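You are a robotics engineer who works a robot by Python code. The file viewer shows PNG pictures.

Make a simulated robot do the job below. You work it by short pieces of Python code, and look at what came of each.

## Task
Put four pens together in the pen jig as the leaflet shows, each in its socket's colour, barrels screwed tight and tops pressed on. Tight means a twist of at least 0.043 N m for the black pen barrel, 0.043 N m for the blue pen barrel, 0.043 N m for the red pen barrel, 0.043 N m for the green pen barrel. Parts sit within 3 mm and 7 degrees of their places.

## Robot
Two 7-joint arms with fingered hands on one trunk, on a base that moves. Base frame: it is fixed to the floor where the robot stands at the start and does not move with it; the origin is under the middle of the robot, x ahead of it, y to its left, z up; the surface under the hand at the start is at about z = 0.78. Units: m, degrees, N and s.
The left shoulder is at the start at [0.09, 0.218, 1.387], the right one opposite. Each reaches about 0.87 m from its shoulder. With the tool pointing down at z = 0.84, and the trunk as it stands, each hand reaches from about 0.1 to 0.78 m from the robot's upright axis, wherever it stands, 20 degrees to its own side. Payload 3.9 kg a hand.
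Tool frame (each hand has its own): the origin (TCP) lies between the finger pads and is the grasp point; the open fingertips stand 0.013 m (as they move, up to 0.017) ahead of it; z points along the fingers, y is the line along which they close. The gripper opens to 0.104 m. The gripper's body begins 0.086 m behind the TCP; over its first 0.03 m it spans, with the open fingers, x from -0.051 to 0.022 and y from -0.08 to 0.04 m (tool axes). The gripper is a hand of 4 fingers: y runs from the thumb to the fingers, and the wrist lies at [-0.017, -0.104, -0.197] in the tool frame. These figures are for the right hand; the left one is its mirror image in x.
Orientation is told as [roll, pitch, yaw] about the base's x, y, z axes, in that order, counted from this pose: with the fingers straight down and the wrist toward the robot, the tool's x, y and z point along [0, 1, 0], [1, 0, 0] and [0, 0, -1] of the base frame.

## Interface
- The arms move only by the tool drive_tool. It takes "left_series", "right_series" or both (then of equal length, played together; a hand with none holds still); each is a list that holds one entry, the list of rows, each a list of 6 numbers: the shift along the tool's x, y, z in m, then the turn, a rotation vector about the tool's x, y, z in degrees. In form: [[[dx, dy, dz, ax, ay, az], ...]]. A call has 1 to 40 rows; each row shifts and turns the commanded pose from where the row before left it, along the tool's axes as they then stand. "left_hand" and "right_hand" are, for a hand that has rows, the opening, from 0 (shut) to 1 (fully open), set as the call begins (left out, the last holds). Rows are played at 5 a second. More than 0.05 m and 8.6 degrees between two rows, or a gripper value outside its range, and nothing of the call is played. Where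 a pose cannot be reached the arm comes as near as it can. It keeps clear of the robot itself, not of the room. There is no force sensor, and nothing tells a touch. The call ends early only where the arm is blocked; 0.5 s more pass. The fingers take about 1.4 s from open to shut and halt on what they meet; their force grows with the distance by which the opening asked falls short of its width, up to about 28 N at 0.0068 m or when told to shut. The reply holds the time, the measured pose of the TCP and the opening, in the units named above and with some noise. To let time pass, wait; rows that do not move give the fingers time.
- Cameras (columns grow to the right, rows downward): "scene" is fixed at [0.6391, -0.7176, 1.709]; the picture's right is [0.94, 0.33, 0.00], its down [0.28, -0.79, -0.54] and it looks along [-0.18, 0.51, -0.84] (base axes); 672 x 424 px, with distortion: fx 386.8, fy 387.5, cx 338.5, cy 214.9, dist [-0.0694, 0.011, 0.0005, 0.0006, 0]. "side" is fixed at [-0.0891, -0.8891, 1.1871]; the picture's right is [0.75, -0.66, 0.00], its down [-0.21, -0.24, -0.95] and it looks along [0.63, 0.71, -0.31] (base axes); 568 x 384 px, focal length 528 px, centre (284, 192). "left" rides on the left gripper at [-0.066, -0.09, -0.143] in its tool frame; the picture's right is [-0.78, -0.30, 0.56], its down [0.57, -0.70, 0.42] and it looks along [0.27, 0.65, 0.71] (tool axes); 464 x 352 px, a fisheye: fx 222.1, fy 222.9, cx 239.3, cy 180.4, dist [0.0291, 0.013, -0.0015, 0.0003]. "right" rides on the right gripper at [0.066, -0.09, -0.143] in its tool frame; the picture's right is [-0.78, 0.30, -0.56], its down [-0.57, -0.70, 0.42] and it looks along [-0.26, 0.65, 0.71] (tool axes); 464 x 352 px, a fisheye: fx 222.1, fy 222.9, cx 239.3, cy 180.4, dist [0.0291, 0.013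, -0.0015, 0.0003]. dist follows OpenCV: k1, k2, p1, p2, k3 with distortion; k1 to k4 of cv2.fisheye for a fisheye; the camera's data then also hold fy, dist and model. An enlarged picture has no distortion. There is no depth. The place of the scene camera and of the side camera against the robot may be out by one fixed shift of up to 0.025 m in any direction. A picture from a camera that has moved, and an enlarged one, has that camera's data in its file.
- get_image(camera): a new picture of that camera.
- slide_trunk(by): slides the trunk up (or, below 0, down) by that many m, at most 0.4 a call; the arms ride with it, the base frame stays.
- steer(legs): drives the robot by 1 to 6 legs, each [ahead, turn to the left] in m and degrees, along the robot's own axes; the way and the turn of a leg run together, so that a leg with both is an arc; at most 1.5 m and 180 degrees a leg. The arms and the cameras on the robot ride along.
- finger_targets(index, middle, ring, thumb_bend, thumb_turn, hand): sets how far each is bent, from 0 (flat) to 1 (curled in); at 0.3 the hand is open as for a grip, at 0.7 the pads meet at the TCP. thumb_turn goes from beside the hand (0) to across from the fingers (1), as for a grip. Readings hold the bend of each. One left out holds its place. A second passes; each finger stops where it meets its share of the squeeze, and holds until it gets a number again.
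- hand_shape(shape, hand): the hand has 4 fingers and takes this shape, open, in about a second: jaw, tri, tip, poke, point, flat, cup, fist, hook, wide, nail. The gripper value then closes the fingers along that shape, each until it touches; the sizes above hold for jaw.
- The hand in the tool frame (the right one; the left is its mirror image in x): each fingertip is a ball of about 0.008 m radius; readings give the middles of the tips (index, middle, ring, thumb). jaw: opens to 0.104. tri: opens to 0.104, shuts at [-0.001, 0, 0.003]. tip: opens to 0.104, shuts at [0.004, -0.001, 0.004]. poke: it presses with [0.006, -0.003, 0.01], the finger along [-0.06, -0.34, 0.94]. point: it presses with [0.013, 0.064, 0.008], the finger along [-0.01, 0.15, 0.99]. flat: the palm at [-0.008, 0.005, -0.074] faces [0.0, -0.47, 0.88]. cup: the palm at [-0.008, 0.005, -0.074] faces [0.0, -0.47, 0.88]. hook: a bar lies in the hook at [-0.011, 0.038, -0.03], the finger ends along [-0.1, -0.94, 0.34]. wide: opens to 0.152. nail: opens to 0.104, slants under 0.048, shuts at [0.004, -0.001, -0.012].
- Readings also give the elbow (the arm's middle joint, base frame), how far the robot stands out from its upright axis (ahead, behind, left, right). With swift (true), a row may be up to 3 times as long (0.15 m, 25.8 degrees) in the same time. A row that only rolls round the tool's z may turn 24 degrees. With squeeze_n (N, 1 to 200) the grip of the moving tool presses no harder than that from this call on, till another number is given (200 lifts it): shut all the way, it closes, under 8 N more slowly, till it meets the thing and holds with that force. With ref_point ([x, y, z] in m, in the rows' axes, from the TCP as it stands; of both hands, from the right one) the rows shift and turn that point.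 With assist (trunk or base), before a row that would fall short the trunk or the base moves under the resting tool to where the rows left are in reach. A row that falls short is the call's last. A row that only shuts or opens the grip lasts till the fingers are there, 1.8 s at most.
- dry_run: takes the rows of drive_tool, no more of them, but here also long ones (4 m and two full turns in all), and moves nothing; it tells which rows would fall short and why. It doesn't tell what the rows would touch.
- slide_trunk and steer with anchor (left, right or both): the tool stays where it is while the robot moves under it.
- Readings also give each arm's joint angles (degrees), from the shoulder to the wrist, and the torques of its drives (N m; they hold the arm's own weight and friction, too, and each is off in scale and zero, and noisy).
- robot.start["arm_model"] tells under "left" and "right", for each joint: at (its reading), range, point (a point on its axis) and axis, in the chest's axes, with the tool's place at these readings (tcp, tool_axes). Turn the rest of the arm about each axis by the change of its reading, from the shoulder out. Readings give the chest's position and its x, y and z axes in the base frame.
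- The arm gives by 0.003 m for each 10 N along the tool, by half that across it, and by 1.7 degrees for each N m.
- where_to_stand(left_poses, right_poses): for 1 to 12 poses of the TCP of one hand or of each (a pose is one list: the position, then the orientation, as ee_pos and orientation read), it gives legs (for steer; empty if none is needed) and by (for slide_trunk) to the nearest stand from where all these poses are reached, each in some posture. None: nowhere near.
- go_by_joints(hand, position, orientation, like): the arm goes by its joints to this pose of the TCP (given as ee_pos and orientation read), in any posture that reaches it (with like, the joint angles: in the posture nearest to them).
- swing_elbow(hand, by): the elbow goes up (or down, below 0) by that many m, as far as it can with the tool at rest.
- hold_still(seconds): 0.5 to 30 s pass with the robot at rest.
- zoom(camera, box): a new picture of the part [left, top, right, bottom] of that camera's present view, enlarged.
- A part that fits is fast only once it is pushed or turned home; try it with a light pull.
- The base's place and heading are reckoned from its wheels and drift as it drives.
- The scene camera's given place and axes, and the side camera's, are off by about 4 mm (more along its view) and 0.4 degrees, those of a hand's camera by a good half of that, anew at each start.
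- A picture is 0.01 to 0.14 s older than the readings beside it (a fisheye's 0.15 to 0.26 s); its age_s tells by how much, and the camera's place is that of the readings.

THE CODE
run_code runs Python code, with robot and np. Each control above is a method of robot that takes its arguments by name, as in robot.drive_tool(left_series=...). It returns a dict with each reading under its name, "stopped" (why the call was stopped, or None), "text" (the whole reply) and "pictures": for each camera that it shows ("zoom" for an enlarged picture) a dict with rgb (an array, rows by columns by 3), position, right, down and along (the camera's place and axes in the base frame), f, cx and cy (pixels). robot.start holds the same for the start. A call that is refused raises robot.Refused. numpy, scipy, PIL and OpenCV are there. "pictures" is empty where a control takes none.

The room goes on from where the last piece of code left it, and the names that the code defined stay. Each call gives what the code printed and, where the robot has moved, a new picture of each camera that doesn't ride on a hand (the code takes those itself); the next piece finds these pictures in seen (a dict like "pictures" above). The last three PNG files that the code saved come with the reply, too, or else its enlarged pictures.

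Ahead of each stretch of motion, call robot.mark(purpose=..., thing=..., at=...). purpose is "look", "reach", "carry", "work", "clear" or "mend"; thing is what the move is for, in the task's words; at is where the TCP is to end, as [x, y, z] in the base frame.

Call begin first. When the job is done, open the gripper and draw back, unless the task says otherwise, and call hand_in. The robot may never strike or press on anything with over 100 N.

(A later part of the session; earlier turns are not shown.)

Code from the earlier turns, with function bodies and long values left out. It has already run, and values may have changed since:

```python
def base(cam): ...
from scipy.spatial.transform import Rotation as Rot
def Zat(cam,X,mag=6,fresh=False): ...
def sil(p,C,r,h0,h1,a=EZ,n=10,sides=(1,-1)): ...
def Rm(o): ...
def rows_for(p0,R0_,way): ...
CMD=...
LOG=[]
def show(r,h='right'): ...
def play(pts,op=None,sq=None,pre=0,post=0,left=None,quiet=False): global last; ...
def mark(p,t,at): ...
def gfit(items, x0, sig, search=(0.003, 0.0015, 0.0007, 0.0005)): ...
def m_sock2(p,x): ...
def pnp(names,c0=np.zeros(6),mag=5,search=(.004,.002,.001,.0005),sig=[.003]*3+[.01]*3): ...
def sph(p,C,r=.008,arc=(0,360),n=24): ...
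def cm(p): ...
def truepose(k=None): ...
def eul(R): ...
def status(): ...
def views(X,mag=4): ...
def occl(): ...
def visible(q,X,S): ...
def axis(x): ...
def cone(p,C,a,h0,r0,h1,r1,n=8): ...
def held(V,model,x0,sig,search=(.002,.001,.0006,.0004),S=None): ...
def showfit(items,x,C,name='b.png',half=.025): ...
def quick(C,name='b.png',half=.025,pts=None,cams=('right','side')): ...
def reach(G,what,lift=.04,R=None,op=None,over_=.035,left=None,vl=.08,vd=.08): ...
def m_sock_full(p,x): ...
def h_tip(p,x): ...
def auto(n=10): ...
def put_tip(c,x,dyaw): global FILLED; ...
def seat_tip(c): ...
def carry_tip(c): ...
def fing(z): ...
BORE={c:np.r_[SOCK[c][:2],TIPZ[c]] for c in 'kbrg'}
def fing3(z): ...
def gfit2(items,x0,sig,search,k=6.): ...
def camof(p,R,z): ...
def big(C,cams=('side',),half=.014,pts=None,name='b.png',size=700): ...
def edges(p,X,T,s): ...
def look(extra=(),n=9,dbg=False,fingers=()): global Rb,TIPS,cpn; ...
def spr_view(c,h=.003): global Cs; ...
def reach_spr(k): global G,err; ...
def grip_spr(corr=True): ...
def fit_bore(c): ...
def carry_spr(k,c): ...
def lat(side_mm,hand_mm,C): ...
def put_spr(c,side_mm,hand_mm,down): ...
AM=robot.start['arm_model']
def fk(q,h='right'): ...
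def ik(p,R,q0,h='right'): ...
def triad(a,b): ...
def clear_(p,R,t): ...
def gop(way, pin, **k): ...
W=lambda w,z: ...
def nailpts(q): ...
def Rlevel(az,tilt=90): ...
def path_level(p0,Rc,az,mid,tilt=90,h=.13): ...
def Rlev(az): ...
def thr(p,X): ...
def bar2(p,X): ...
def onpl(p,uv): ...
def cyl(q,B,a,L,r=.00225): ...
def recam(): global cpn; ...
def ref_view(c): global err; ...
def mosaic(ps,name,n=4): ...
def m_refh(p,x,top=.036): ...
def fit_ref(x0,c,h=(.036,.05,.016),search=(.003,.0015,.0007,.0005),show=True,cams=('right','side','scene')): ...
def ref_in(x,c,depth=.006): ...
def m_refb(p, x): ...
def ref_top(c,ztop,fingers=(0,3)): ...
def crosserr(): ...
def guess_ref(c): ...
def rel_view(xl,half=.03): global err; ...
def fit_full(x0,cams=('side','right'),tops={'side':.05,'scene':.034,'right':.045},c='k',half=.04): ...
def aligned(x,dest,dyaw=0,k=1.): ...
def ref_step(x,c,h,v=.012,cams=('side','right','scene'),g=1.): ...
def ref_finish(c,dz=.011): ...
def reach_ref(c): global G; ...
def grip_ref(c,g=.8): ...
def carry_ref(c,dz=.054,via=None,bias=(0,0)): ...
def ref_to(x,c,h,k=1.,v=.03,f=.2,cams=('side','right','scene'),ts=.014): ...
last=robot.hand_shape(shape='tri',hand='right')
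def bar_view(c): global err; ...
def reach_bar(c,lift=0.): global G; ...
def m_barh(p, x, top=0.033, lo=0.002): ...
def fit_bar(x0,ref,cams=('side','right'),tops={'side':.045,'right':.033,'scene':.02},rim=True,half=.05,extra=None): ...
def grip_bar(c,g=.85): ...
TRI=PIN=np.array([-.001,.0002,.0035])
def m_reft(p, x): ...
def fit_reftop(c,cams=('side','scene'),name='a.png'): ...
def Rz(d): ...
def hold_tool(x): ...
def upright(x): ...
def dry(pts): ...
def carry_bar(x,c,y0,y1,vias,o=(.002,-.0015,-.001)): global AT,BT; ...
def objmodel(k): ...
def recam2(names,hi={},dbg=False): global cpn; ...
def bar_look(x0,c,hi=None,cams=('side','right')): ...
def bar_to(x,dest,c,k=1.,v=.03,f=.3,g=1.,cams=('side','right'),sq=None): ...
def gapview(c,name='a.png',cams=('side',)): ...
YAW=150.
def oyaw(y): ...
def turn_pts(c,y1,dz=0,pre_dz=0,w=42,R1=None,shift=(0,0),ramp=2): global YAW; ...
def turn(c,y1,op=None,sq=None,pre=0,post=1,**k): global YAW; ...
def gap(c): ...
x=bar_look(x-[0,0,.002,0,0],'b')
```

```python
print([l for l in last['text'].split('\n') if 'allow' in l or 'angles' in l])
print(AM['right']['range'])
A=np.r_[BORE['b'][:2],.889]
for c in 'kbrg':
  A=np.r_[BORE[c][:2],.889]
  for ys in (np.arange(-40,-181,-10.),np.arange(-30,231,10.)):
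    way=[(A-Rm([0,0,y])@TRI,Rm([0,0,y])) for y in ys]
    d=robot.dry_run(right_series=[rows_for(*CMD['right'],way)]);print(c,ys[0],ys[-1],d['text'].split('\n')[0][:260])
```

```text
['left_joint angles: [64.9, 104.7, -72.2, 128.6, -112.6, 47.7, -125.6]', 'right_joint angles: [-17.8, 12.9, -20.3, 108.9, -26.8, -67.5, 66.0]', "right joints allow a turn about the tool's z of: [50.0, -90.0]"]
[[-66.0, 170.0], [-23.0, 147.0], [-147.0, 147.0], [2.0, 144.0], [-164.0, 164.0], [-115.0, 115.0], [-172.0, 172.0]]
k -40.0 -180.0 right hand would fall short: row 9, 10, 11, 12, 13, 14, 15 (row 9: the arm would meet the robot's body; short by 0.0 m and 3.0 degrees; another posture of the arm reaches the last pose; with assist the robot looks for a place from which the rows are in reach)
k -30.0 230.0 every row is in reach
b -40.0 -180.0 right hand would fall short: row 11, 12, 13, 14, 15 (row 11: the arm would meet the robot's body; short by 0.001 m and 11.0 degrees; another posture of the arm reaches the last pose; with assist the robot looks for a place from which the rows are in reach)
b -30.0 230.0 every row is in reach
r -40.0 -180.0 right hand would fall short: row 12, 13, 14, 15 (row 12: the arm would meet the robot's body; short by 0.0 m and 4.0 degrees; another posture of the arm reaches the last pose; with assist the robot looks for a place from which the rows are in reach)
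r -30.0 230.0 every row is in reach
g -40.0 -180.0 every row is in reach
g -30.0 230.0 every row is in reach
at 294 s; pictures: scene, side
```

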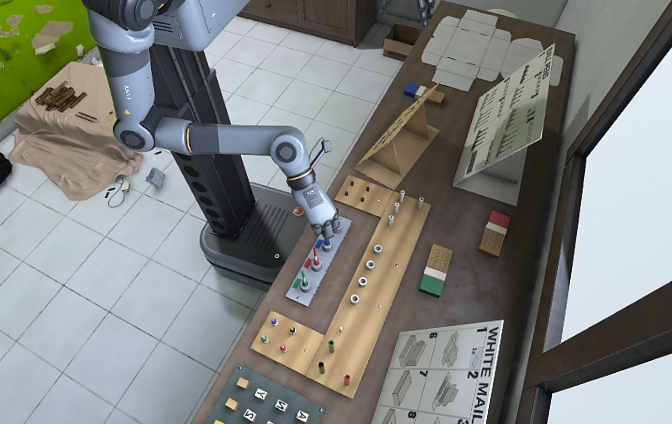

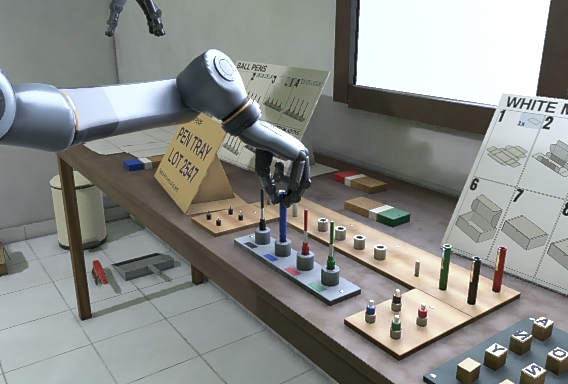

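```python
def play(pts,op=None,sq=None,pre=0,post=0,left=None,quiet=False,swift=False):
    global last
    rows=[[0.]*6]*pre+rows_for(*CMD['right'],pts)+[[0.]*6]*post
    kw={}
    if op is not None:kw['right_hand']=float(op)
    if sq is not None:kw['squeeze_n']=sq
    if swift:kw['swift']=True
    last=r=robot.drive_tool(right_series=[rows],**kw)
    if pts:CMD['right']=[pts[-1][0].copy(),pts[-1][1].copy()]
    LOG.append((CMD['right'][0].copy(),CMD['right'][1].copy(),{k:v for k,v in r.items() if k!='pictures'}))
    if not quiet or r['stopped'] or 'short' in r['text']:show(r)
    return r
def turn(c,y1,op=None,sq=None,pre=0,post=1,**k):
    global YAW
    pts=turn_pts(c,y1,**k)
    d=robot.dry_run(right_series=[rows_for(*CMD['right'],pts)])
    if 'every row is in reach' not in d['text']:print(d['text']);raise RuntimeError('reach')
    r=play(pts,op=op,sq=sq,pre=pre,post=post,quiet=True,swift=k.get('w',42)>42.9);YAW=float(y1)
    print('yaw',y1,'rows',len(pts),'t',r['t'],'ori',r['right_orientation'],'w',r['right_width'],'q',r['right_joint angles'],'tq',r['right_joint torques'],r['stopped'])
    return r
def side_bar(c,z0):
    x0=np.array([*BORE[c][:2],z0,0,0]);z=Zat('side',x0[:3]+[0,0,.02],6)
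    s=x0[:3]-z['position'];e=np.array([s[1],-s[0],0]);e/=np.linalg.norm(e)
    def X(y):return np.r_[x0[:3]+e*y[0]+[0,0,y[1]],e[:2]*y[2]]
    y,q=gfit2([(z,lambda p,y:(p,)+m_barh(p,X(y),.032))],[0,0,0],[.002,.003,.04],(.0012,.0008,.0005),k=2.)
    print('side: lateral %.2f z %.2f tilt %.1f'%(y[0]*1e3,(z0+y[1]-BORE[c][2])*1e3,np.degrees(y[2])));return z0+y[1]
zb=side_bar('b',x[2])
turn('b',-105,dz=-.0003,post=1);zb=side_bar('b',zb)
def centre_shift(c,R):
    p0,Rc=CMD['right'];return (np.r_[BORE[c][:2],0]-oyaw(YAW)-(p0+Rc@TRI))[:2]
print(centre_shift('b',None))
turn('b',195,op=.27,pre=1,w=75,R1=Rm([0,0,195]),dz=.001,ramp=3,post=2)
look(['sock_b'],fingers=(0,1,3));p,R=status();print('axis in tool',R.T@(np.r_[BORE['b'][:2],p[2]-.0035]-p))
zb=side_bar('b',zb)
big(np.r_[BORE['b'][:2],.885],cams=('right','side'),half=.03,size=700,pts=lambda z:np.vstack([fing3(z),sil(z,np.r_[BORE['b'][:2],zb],.006,0,.07)[0]]))
```

```text
side: lateral 0.22 z -4.63 tilt -0.5
yaw -105 rows 10 t 296.2 ori [2.3, -1.3, -105.0] w 0.0031 q [2.3, 5.6, -21.5, 89.8, -27.1, -110.1, 121.8] tq [7.82, -1.17, 1.37, 7.19, -1.38, -0.48, 0.02] None
side: lateral -0.15 z -4.80 tilt -1.6
[0.0004 0.0009]
yaw 195 rows 23 t 302.9 ori [0.0, 0.1, -164.9] w 0.028 q [52.7, 52.2, -81.9, 88.5, 91.4, -93.1, -148.6] tq [13.76, 5.5, 7.46, 1.14, -0.47, -0.83, 0.07] None
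pnp ['sock_b', 'refSr', 'refSg', 'hold_b', 'hold_g', 'hold_k', 'sock_r', 'sock_k', 'sock_g'] q 0.098 tips [[0.0088, 0.0218, 0.0039], [-0.0114, 0.0223, 0.0037], [-0.0007, -0.0231, 0.0037]]
true [ 0.4424 -0.2738  0.8901] true-cmd [0.0015 0.0018 0.    ] true-read [ 0.0014 -0.0005 -0.0017] eul [  -0.1079   -0.0087 -164.9647] pinch [ 0.4441 -0.2776  0.8863]
axis in tool [ 0.0011 -0.0014  0.0035]
side: lateral -0.17 z -4.71 tilt -1.5
[(840, 840, 3), (648, 648, 3)]
at 303 s; pictures: scene, side, b.png
```

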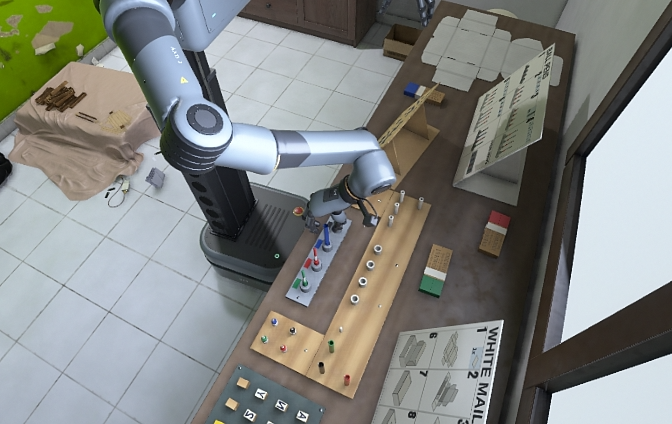

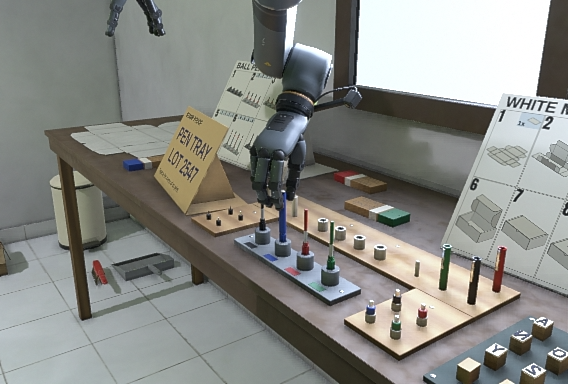

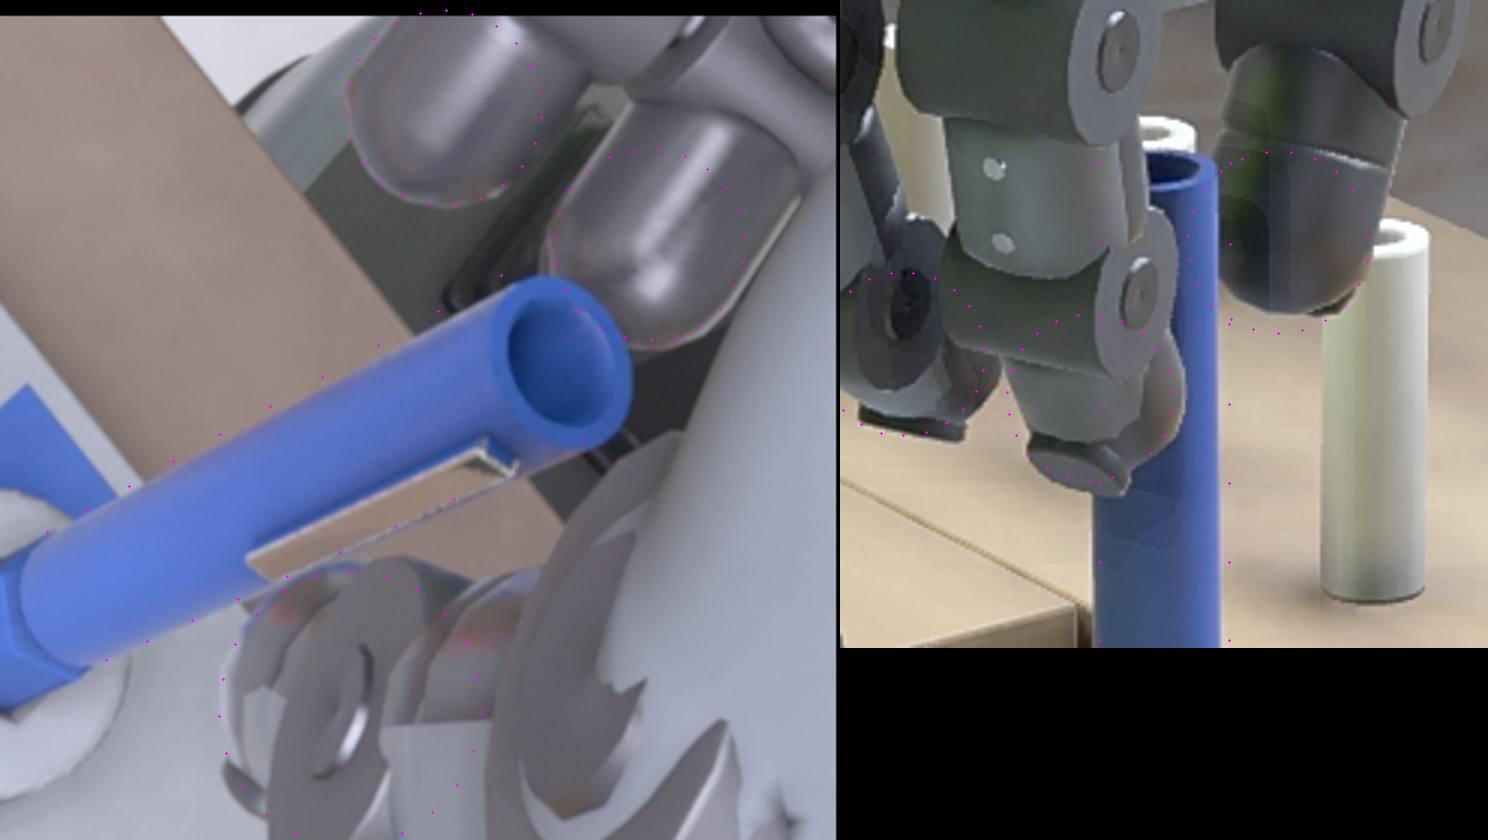

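```python
def oyaw(y):return np.array([np.interp(y,[-120,-40,25,60,150,195],v) for v in ([2.0,1.7,1.6,2.0,2.5,1.8],[-.5,-.4,-1.2,-1.0,0,1.2])]+[0])*1e-3
def regrip(c,sq=7,zb=None):
    p0,Rc=CMD['right'];s=np.r_[centre_shift(c,None),0];print('shift',s)
    play([(p0+s,Rc)],op=0,sq=sq,post=3,quiet=True);print('w',last['right_width'],last['right_fingertips'])
regrip('b')
turn('b',-105,dz=-.0015,w=50,post=1);zb=side_bar('b',zb-.001)
x=bar_look([*BORE['b'][:2],zb,0,0],'b');gapview('b')
```

```text
shift [ 0.0017 -0.0011  0.    ]
w 0.0047 [[0.0074, 0.0079, 0.0036], [-0.0108, 0.0089, 0.004], [-0.0294, -0.0075, -0.0543], [-0.0005, -0.0152, 0.0034]]
yaw -105 rows 32 t 311.3 ori [-0.1, 0.4, -104.6] w 0.0046 q [3.3, 6.4, -21.2, 89.8, -23.7, -111.2, 120.6] tq [8.01, -0.19, 1.44, 7.54, -1.39, -0.4, -0.01] None
side: lateral -0.12 z -6.52 tilt -1.8
pnp ['sock_b', 'refSk', 'hold_r', 'sock_k', 'hold_b', 'hold_g', 'refSg', 'hold_k', 'sock_g'] q 0.077 tips [[0.0069, 0.0075, 0.0034], [-0.0107, 0.009, 0.004], [-0.0007, -0.0116, 0.0027]]
true [ 0.4441 -0.2727  0.8907] true-cmd [0.001  0.0014 0.0021] true-read [ 0.0017 -0.0009 -0.0001] eul [  -0.2072    0.4047 -104.7286] pinch [ 0.4477 -0.2715  0.8876]
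0.0046 [0.7, 0.7, 1.0, 0.67, 1.0]
recam [ 0.2 -1.1  0.5  4.4  0.5 -1.3] 0.068
q 0.103 bottom [-0.4 -0.2 -6. ] top [-2.8 -0.4 64. ] tilt [-2.  -0.2]
axis in tool [-1.9  2.8  3.5] [-2.1  0.3]
[(588, 588, 3)]
at 311 s; pictures: scene, side, b.png, a.png
```

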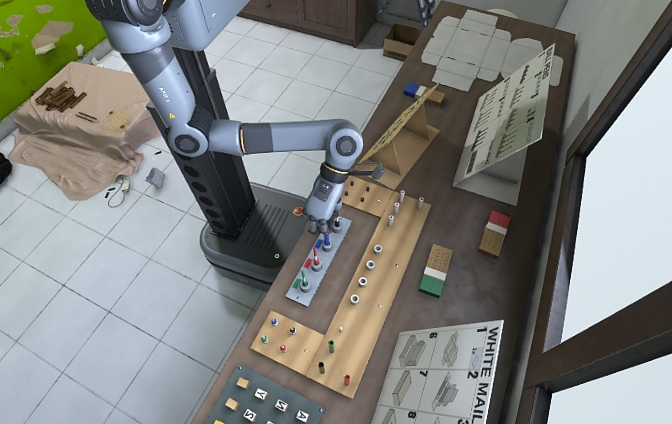

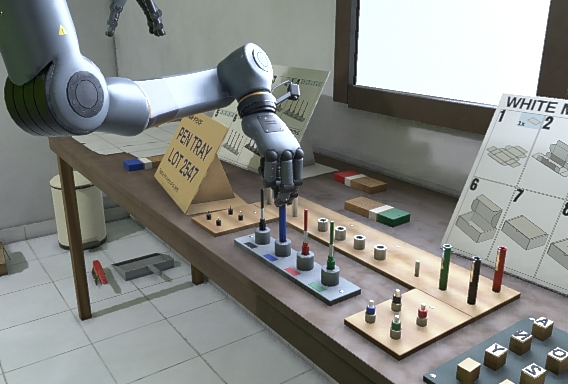

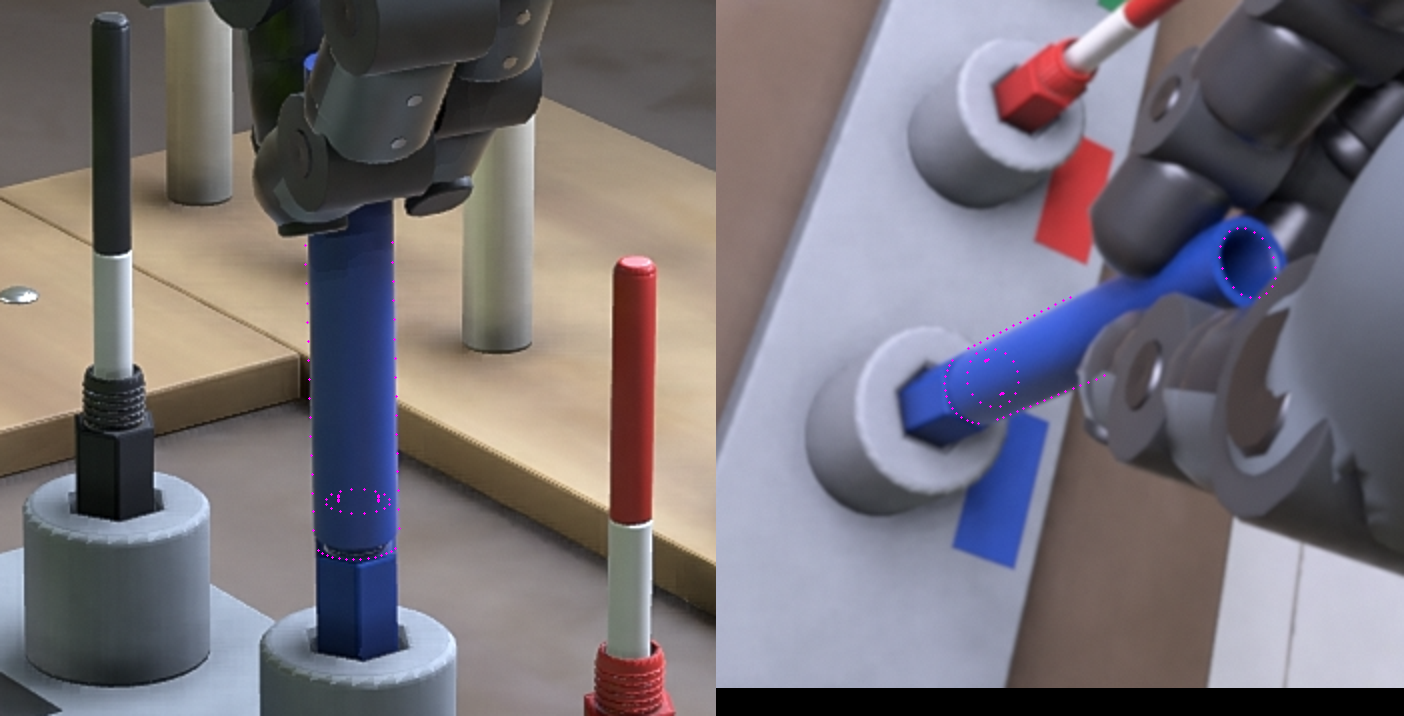

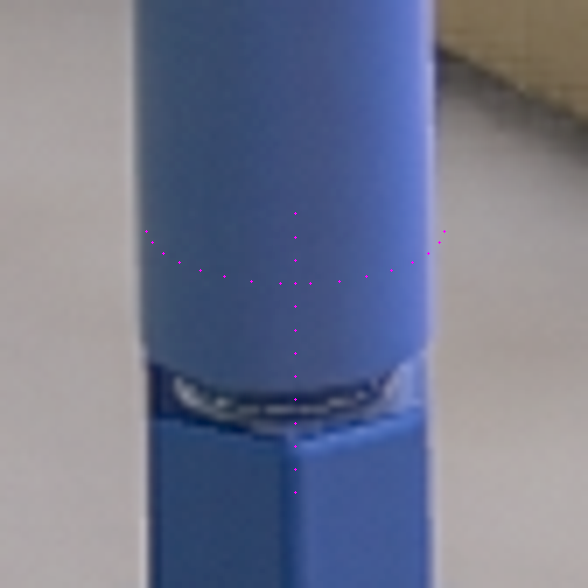

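```python
def back(c,y1,dz=.001,op=.27):
    turn(c,y1,op=op,pre=1,w=80,R1=Rm([0,0,y1]),dz=dz,ramp=3,post=0,shift=centre_shift(c,None))
def stroke(c,y1,dz=-.0032,sq=7,w=52,post=1):
    p0,Rc=CMD['right'];play([],op=0,sq=sq,pre=1,quiet=True);print('w',last['right_width'],last['right_fingertips'])
    turn(c,y1,dz=dz,w=w,post=post)
back('b',195,dz=.001);gapview('b',name='c.png')
stroke('b',-105)
x=bar_look([*BORE['b'][:2],BORE['b'][2]-.007,0,0],'b');gapview('b')
```

```text
yaw 195 rows 22 t 317.2 ori [-0.1, 0.1, -164.7] w 0.0304 q [53.0, 52.4, -81.8, 88.5, 91.6, -93.5, -148.9] tq [13.77, 5.74, 7.7, 1.28, -0.46, -0.73, 0.04] None
[(588, 588, 3)]
w 0.0053 [[0.0064, 0.0066, 0.0036], [-0.0107, 0.0059, 0.0035], [-0.0304, -0.0069, -0.0546], [0.0004, -0.0138, 0.0035]]
yaw -105 rows 31 t 325.6 ori [0.1, 0.0, -104.7] w 0.0038 q [3.3, 5.9, -20.8, 89.3, -24.7, -111.1, 120.2] tq [7.34, -0.67, 1.39, 6.4, -0.96, -0.36, 0.01] None
pnp ['sock_b', 'refSk', 'hold_r', 'sock_k', 'hold_b', 'hold_g', 'refSg', 'sock_r', 'hold_k'] q 0.105 tips [[0.0075, 0.0072, 0.0023], [-0.0106, 0.0036, 0.0026], [0.0004, -0.0125, 0.0019]]
true [ 0.444  -0.2729  0.8893] true-cmd [0.0009 0.0012 0.0029] true-read [ 0.0009 -0.0004 -0.0021] eul [  -0.2464   -0.047  -104.2595] pinch [ 0.4484 -0.2713  0.8871]
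0.0038 [0.7, 0.71, 1.0, 0.66, 1.0]
recam [-0.6 -1.3  1.6  8.1  1.3  5.3] 0.061
q 0.082 bottom [-0.1  0.2 -7.7] top [-0.7  1.6 62.2] tilt [-0.5  1.1]
axis in tool [-0.4  0.4  3.8] [-1.  -0.9]
[(588, 588, 3)]
at 326 s; pictures: scene, side, c.png, b.png, a.png
```

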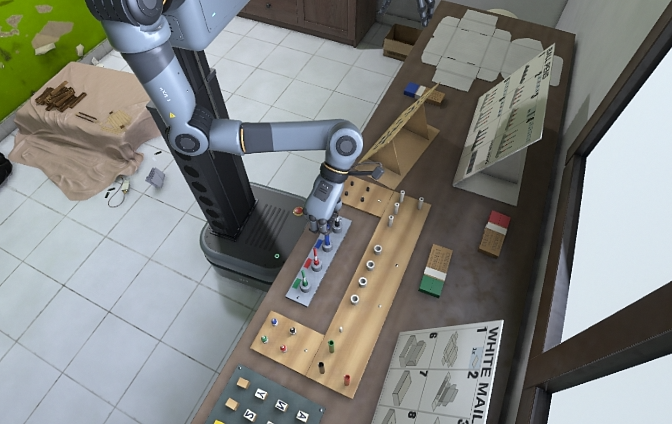

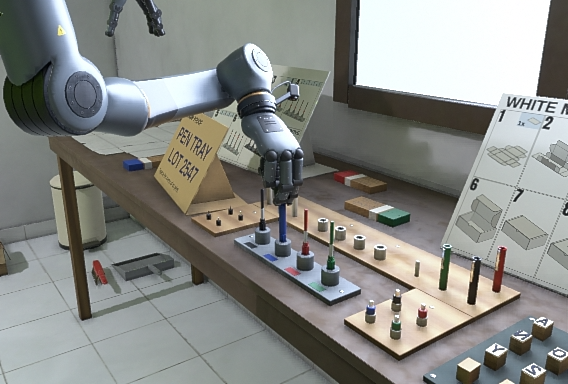

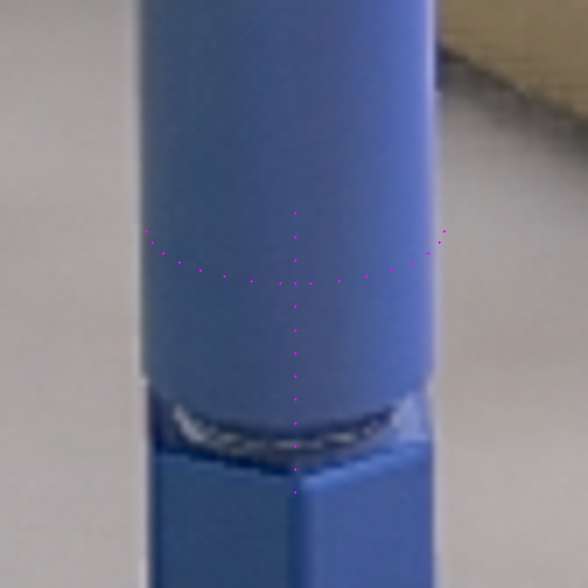

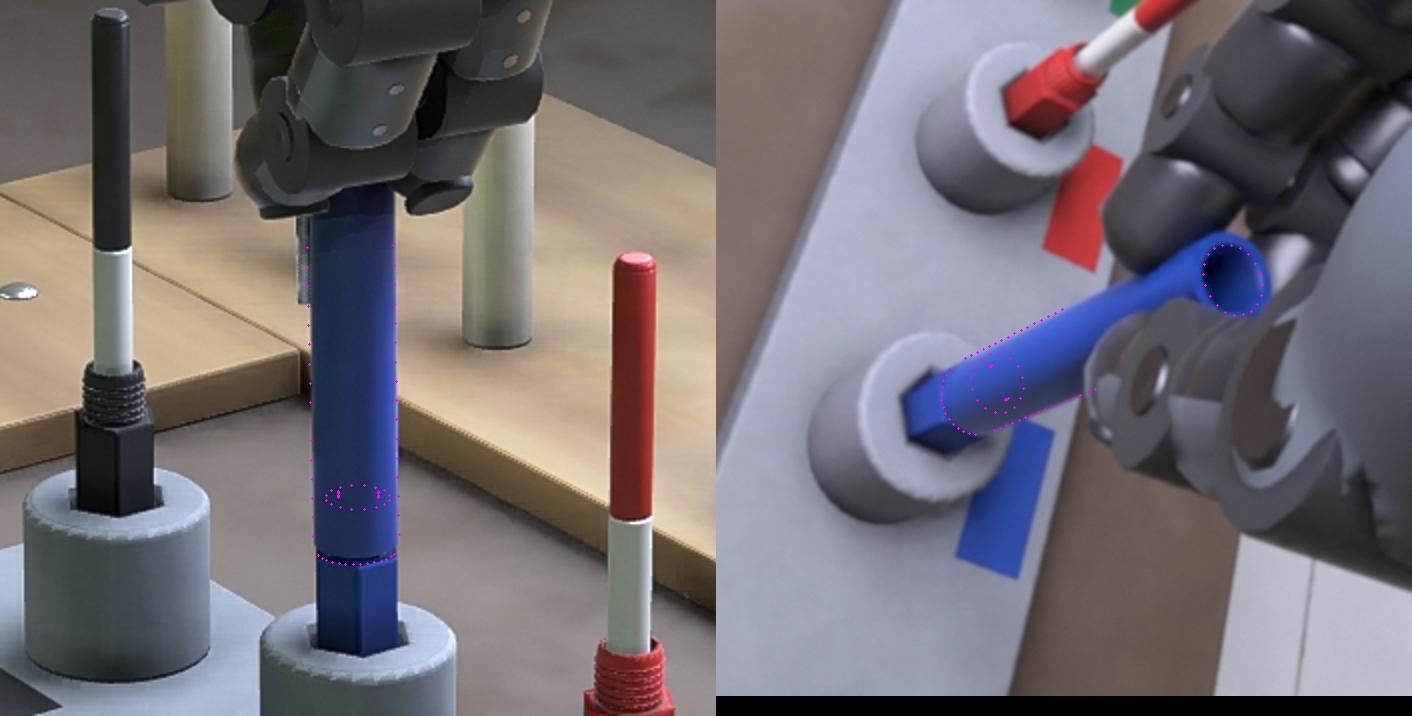

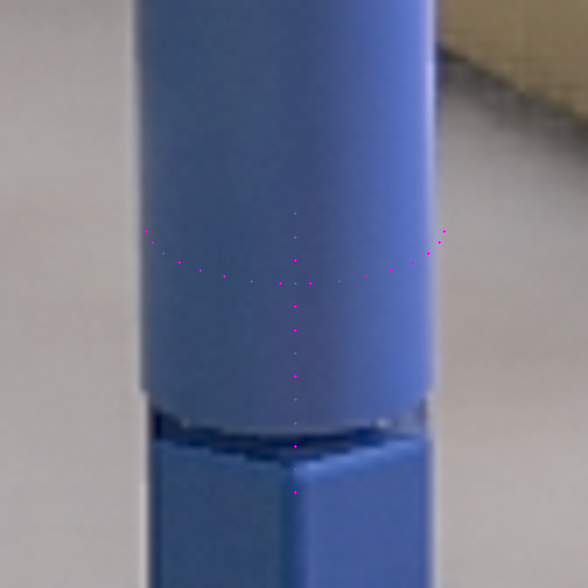

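```python
def clip_az(c,zb,az0,cams=('side','scene'),span=60,show=True):
    B=np.r_[BORE[c][:2],zb]
    xs,_=gfit2([(Zat('side',B+[0,0,.02],6),lambda p,x:(p,)+m_barh(p,np.r_[x[0],x[1],zb,x[2],x[3]],.032))],[*B[:2],0,0],[.001,.001,.02,.02],(.0012,.0008,.0005),k=2.)
    B=np.r_[xs[:2],zb];a=axis([0,0,0,xs[2],xs[3]])
    def pts(q):
        L=[]
        for az in az0+np.array([-20,0,20]):
            e=np.array([np.cos(np.radians(az)),np.sin(np.radians(az)),0]);L+=[B+a*h+e*.0073 for h in((.033,.0315,.03) if az==az0 else (.033,))]
        return np.array(L)
    big(B+a*.042,cams=cams,half=.016,size=600,name='c.png',pts=pts)
back('b',220,dz=.0025)
stroke('b',20,dz=-.002)
gapview('b');clip_az('b',BORE['b'][2]-.008,139-200,cams=('side','scene'))
```

```text
yaw 220 rows 24 t 332.3 ori [-0.2, -0.1, -139.7] w 0.0288 q [54.7, 51.9, -87.6, 94.9, 79.8, -95.3, -162.8] tq [12.64, 6.1, 7.64, 1.08, -0.64, -0.73, -0.01] None
w 0.004 [[0.0063, 0.0081, 0.0039], [-0.0108, 0.0078, 0.0038], [-0.0303, -0.0071, -0.0592], [-0.0002, -0.0132, 0.0035]]
yaw 20 rows 22 t 339.0 ori [0.2, -0.1, 20.2] w 0.0037 q [-5.7, 65.3, -41.1, 114.9, 17.9, -32.0, 40.3] tq [5.26, 7.73, 6.22, 4.41, -0.68, 0.45, -0.01] None
[(588, 588, 3)]
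[(570, 570, 3), (608, 608, 3)]
at 339 s; pictures: scene, side, a.png, c.png
```

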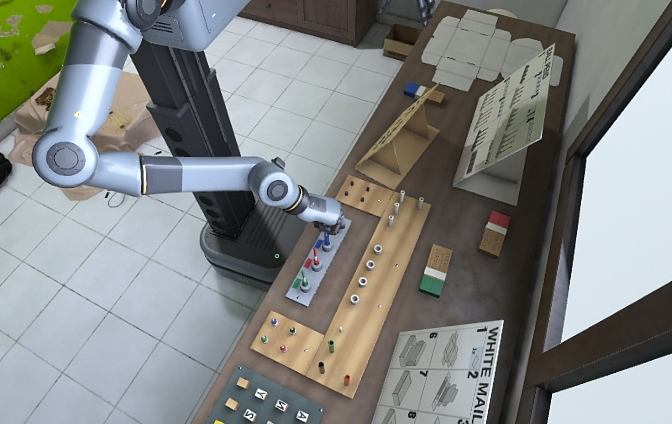

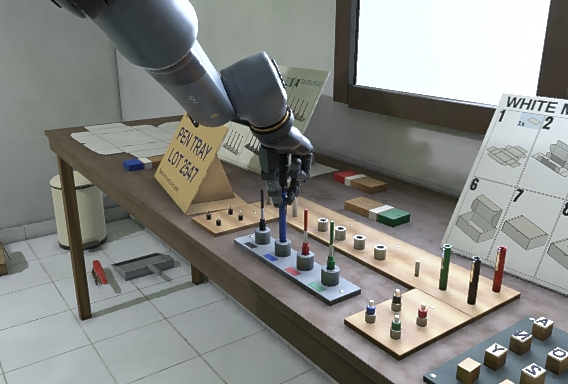

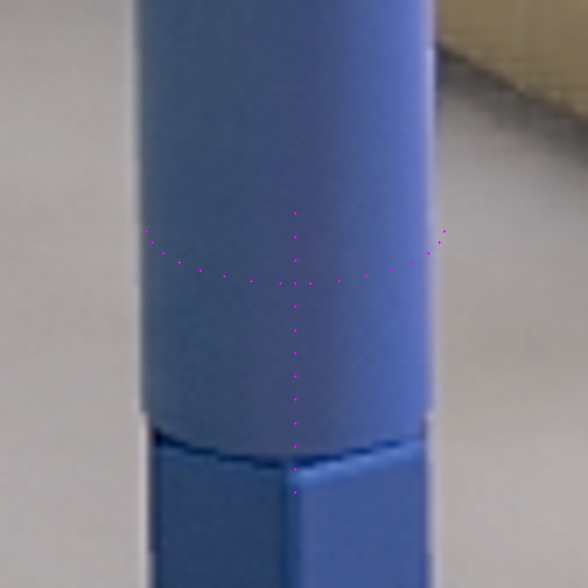

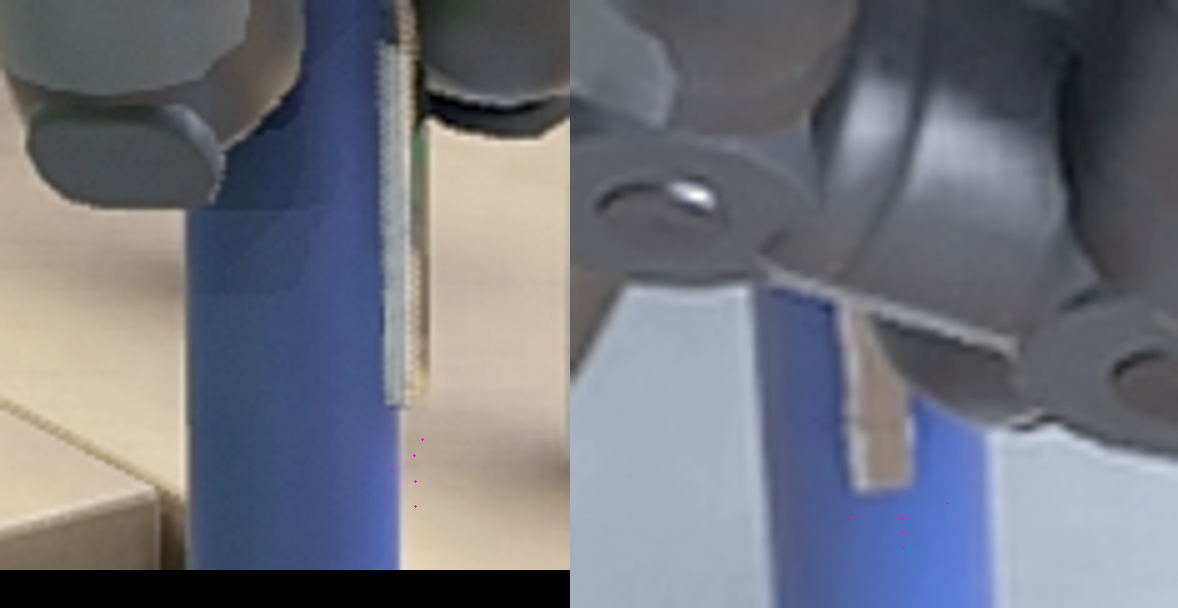

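```python
turn('b',-30,dz=-.0003,w=30,post=1);print(last['right_fingertips'])
gapview('b');clip_az('b',BORE['b'][2]-.008,-118,cams=('side','scene'))
```

```text
yaw -30 rows 11 t 341.5 ori [-0.2, 0.1, -29.6] w 0.004 q [-12.1, 36.2, -32.2, 112.2, -12.9, -68.5, 74.6] tq [4.17, 3.3, 4.32, 6.55, -0.98, -0.03, -0.04] None
[[0.0062, 0.0068, 0.0032], [-0.0112, 0.007, 0.0033], [-0.0306, -0.004, -0.0642], [0.0002, -0.012, 0.0022]]
[(588, 588, 3)]
[(570, 570, 3), (608, 608, 3)]
at 342 s; pictures: scene, side, a.png, c.png
```

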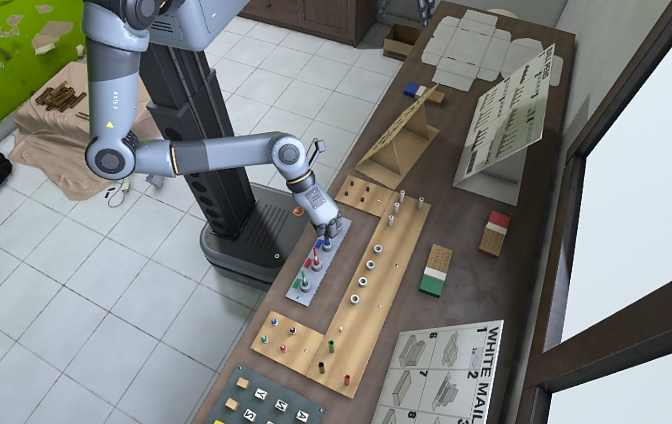

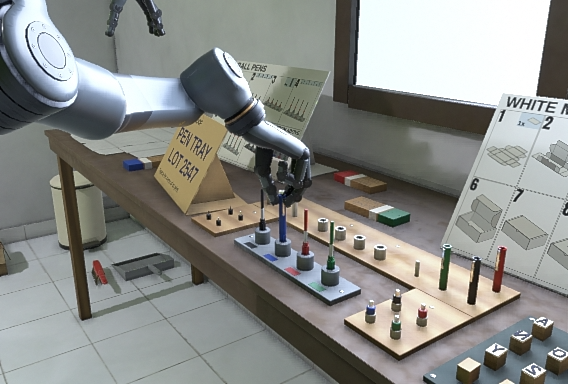

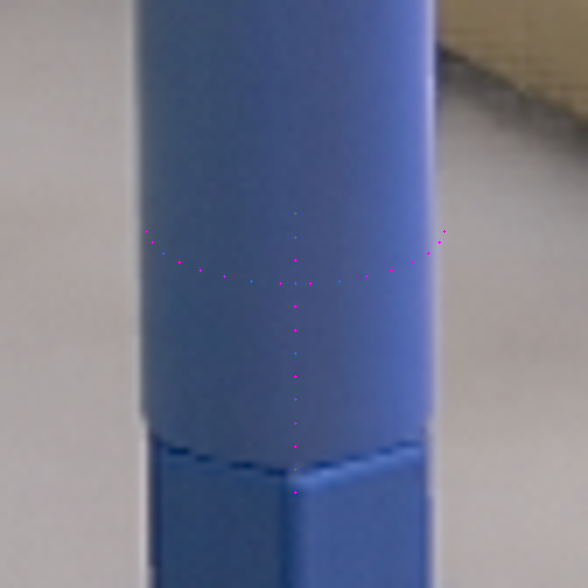

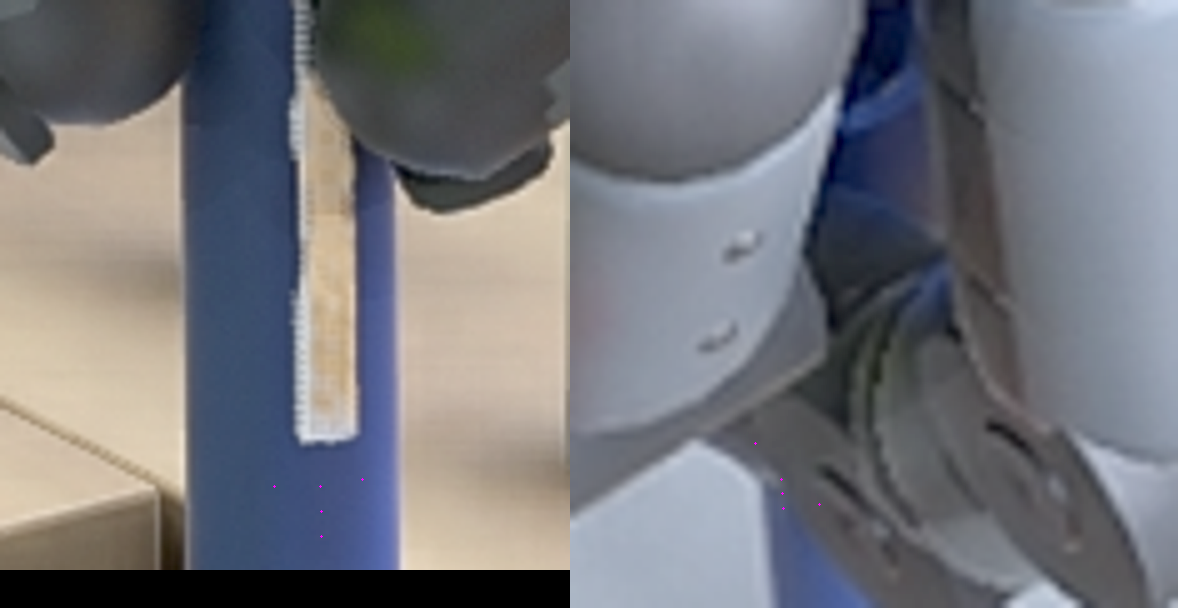

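```python
turn('b',-55,dz=0,w=25,post=1);print(last['right_fingertips'])
gapview('b');clip_az('b',BORE['b'][2]-.008,-118,cams=('side',))
```

```text
yaw -55 rows 7 t 343.6 ori [0.0, 0.3, -54.6] w 0.004 q [-8.6, 24.5, -30.7, 106.7, -20.5, -85.0, 89.3] tq [4.79, 1.17, 3.69, 7.31, -1.44, 0.08, 0.04] None
[[0.0062, 0.0068, 0.0032], [-0.0112, 0.007, 0.0033], [-0.0306, -0.004, -0.0642], [0.0002, -0.012, 0.0022]]
[(588, 588, 3)]
[(570, 570, 3)]
at 344 s; pictures: scene, side, a.png, c.png
```

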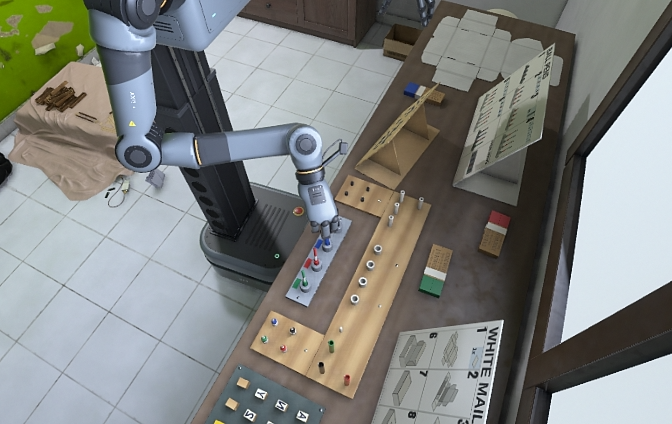

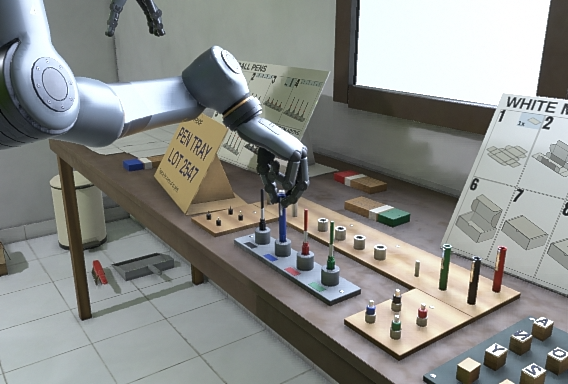

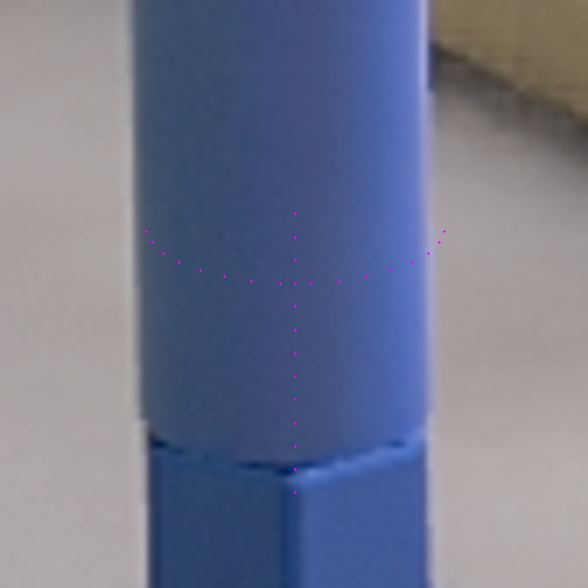

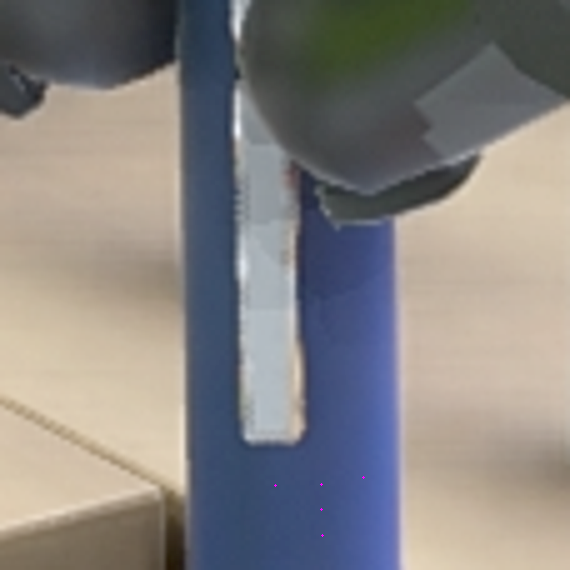

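```python
turn('b',-80,dz=0,w=25,post=1);print(last['right_fingertips'])
gapview('b');clip_az('b',BORE['b'][2]-.008,-164,cams=('side',))
```

```text
yaw -80 rows 7 t 345.5 ori [0.0, 0.4, -79.5] w 0.004 q [-3.5, 13.0, -26.4, 98.4, -25.5, -99.2, 103.2] tq [6.61, -0.51, 2.52, 7.31, -1.4, -0.22, 0.04] None
[[0.0062, 0.0068, 0.0032], [-0.0112, 0.007, 0.0033], [-0.0306, -0.004, -0.0642], [0.0002, -0.012, 0.0022]]
[(588, 588, 3)]
[(570, 570, 3)]
at 346 s; pictures: scene, side, a.png, c.png
```

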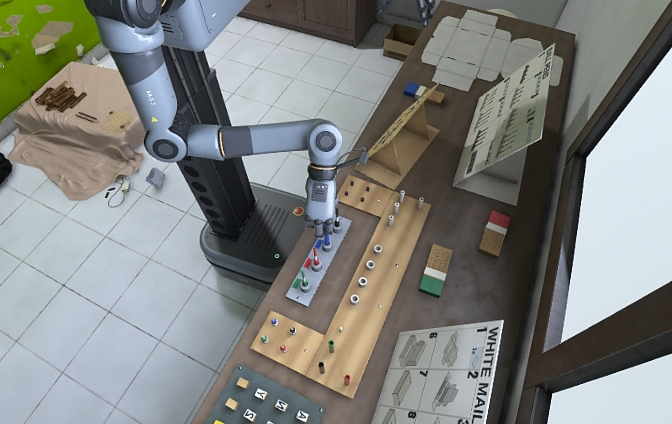

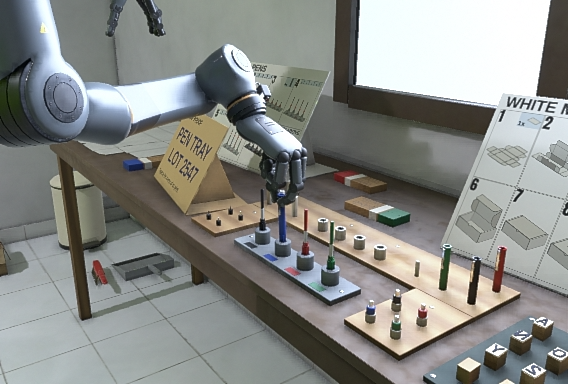

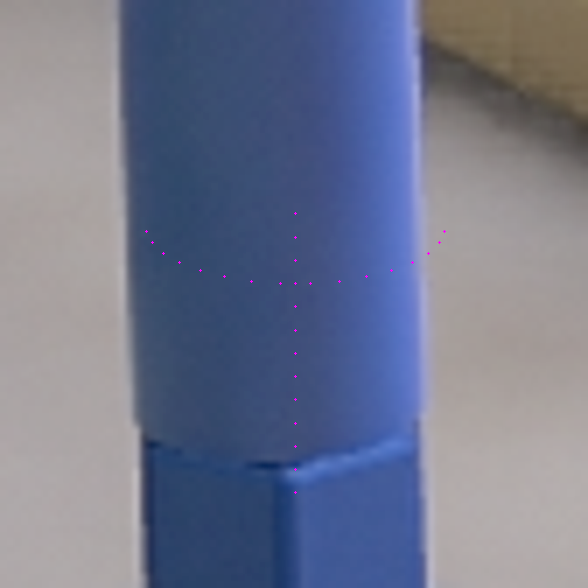

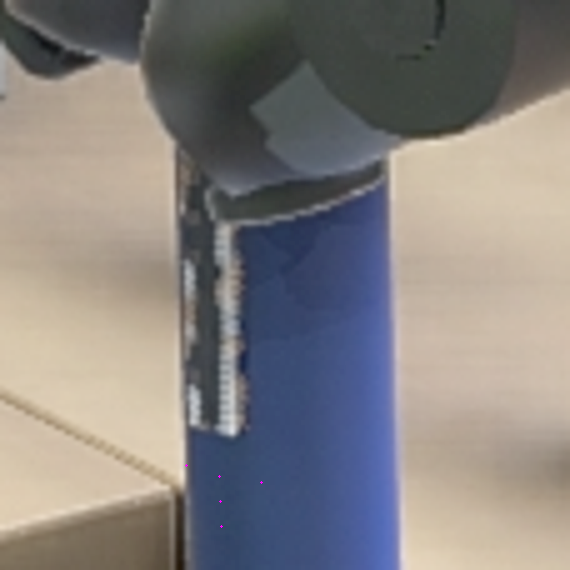

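```python
GP=[]
def gapshot(c):
    z=Zat('side',BORE[c]+[0,0,.008],6);GP.append((c,YAW,z));return z
gapshot('b');base('right');h0=Zat('right',np.r_[BORE['b'][:2],.885],4)
turn('b',-115,dz=-.0005,w=25,post=1);print(last['right_fingertips'])
gapshot('b');base('right');h1=Zat('right',np.r_[BORE['b'][:2],.885],4)
mosaic([h0,h1],'b.png',2)
gapview('b');clip_az('b',BORE['b'][2]-.008,-205,cams=('side','scene'))
```

```text
yaw -115 rows 9 t 347.8 ori [-0.3, -0.1, -114.8] w 0.0049 q [6.0, 0.8, -15.2, 84.8, -27.0, -113.8, 125.1] tq [8.57, -2.17, 0.75, 6.85, -1.09, -0.5, 0.02] None
[[0.0062, 0.0068, 0.0032], [-0.0116, 0.0081, 0.0043], [-0.0306, -0.004, -0.0642], [-0.0012, -0.0133, 0.0027]]
[(588, 588, 3)]
[(580, 580, 3), (608, 608, 3)]
at 350 s; pictures: scene, side, b.png, a.png, c.png
```

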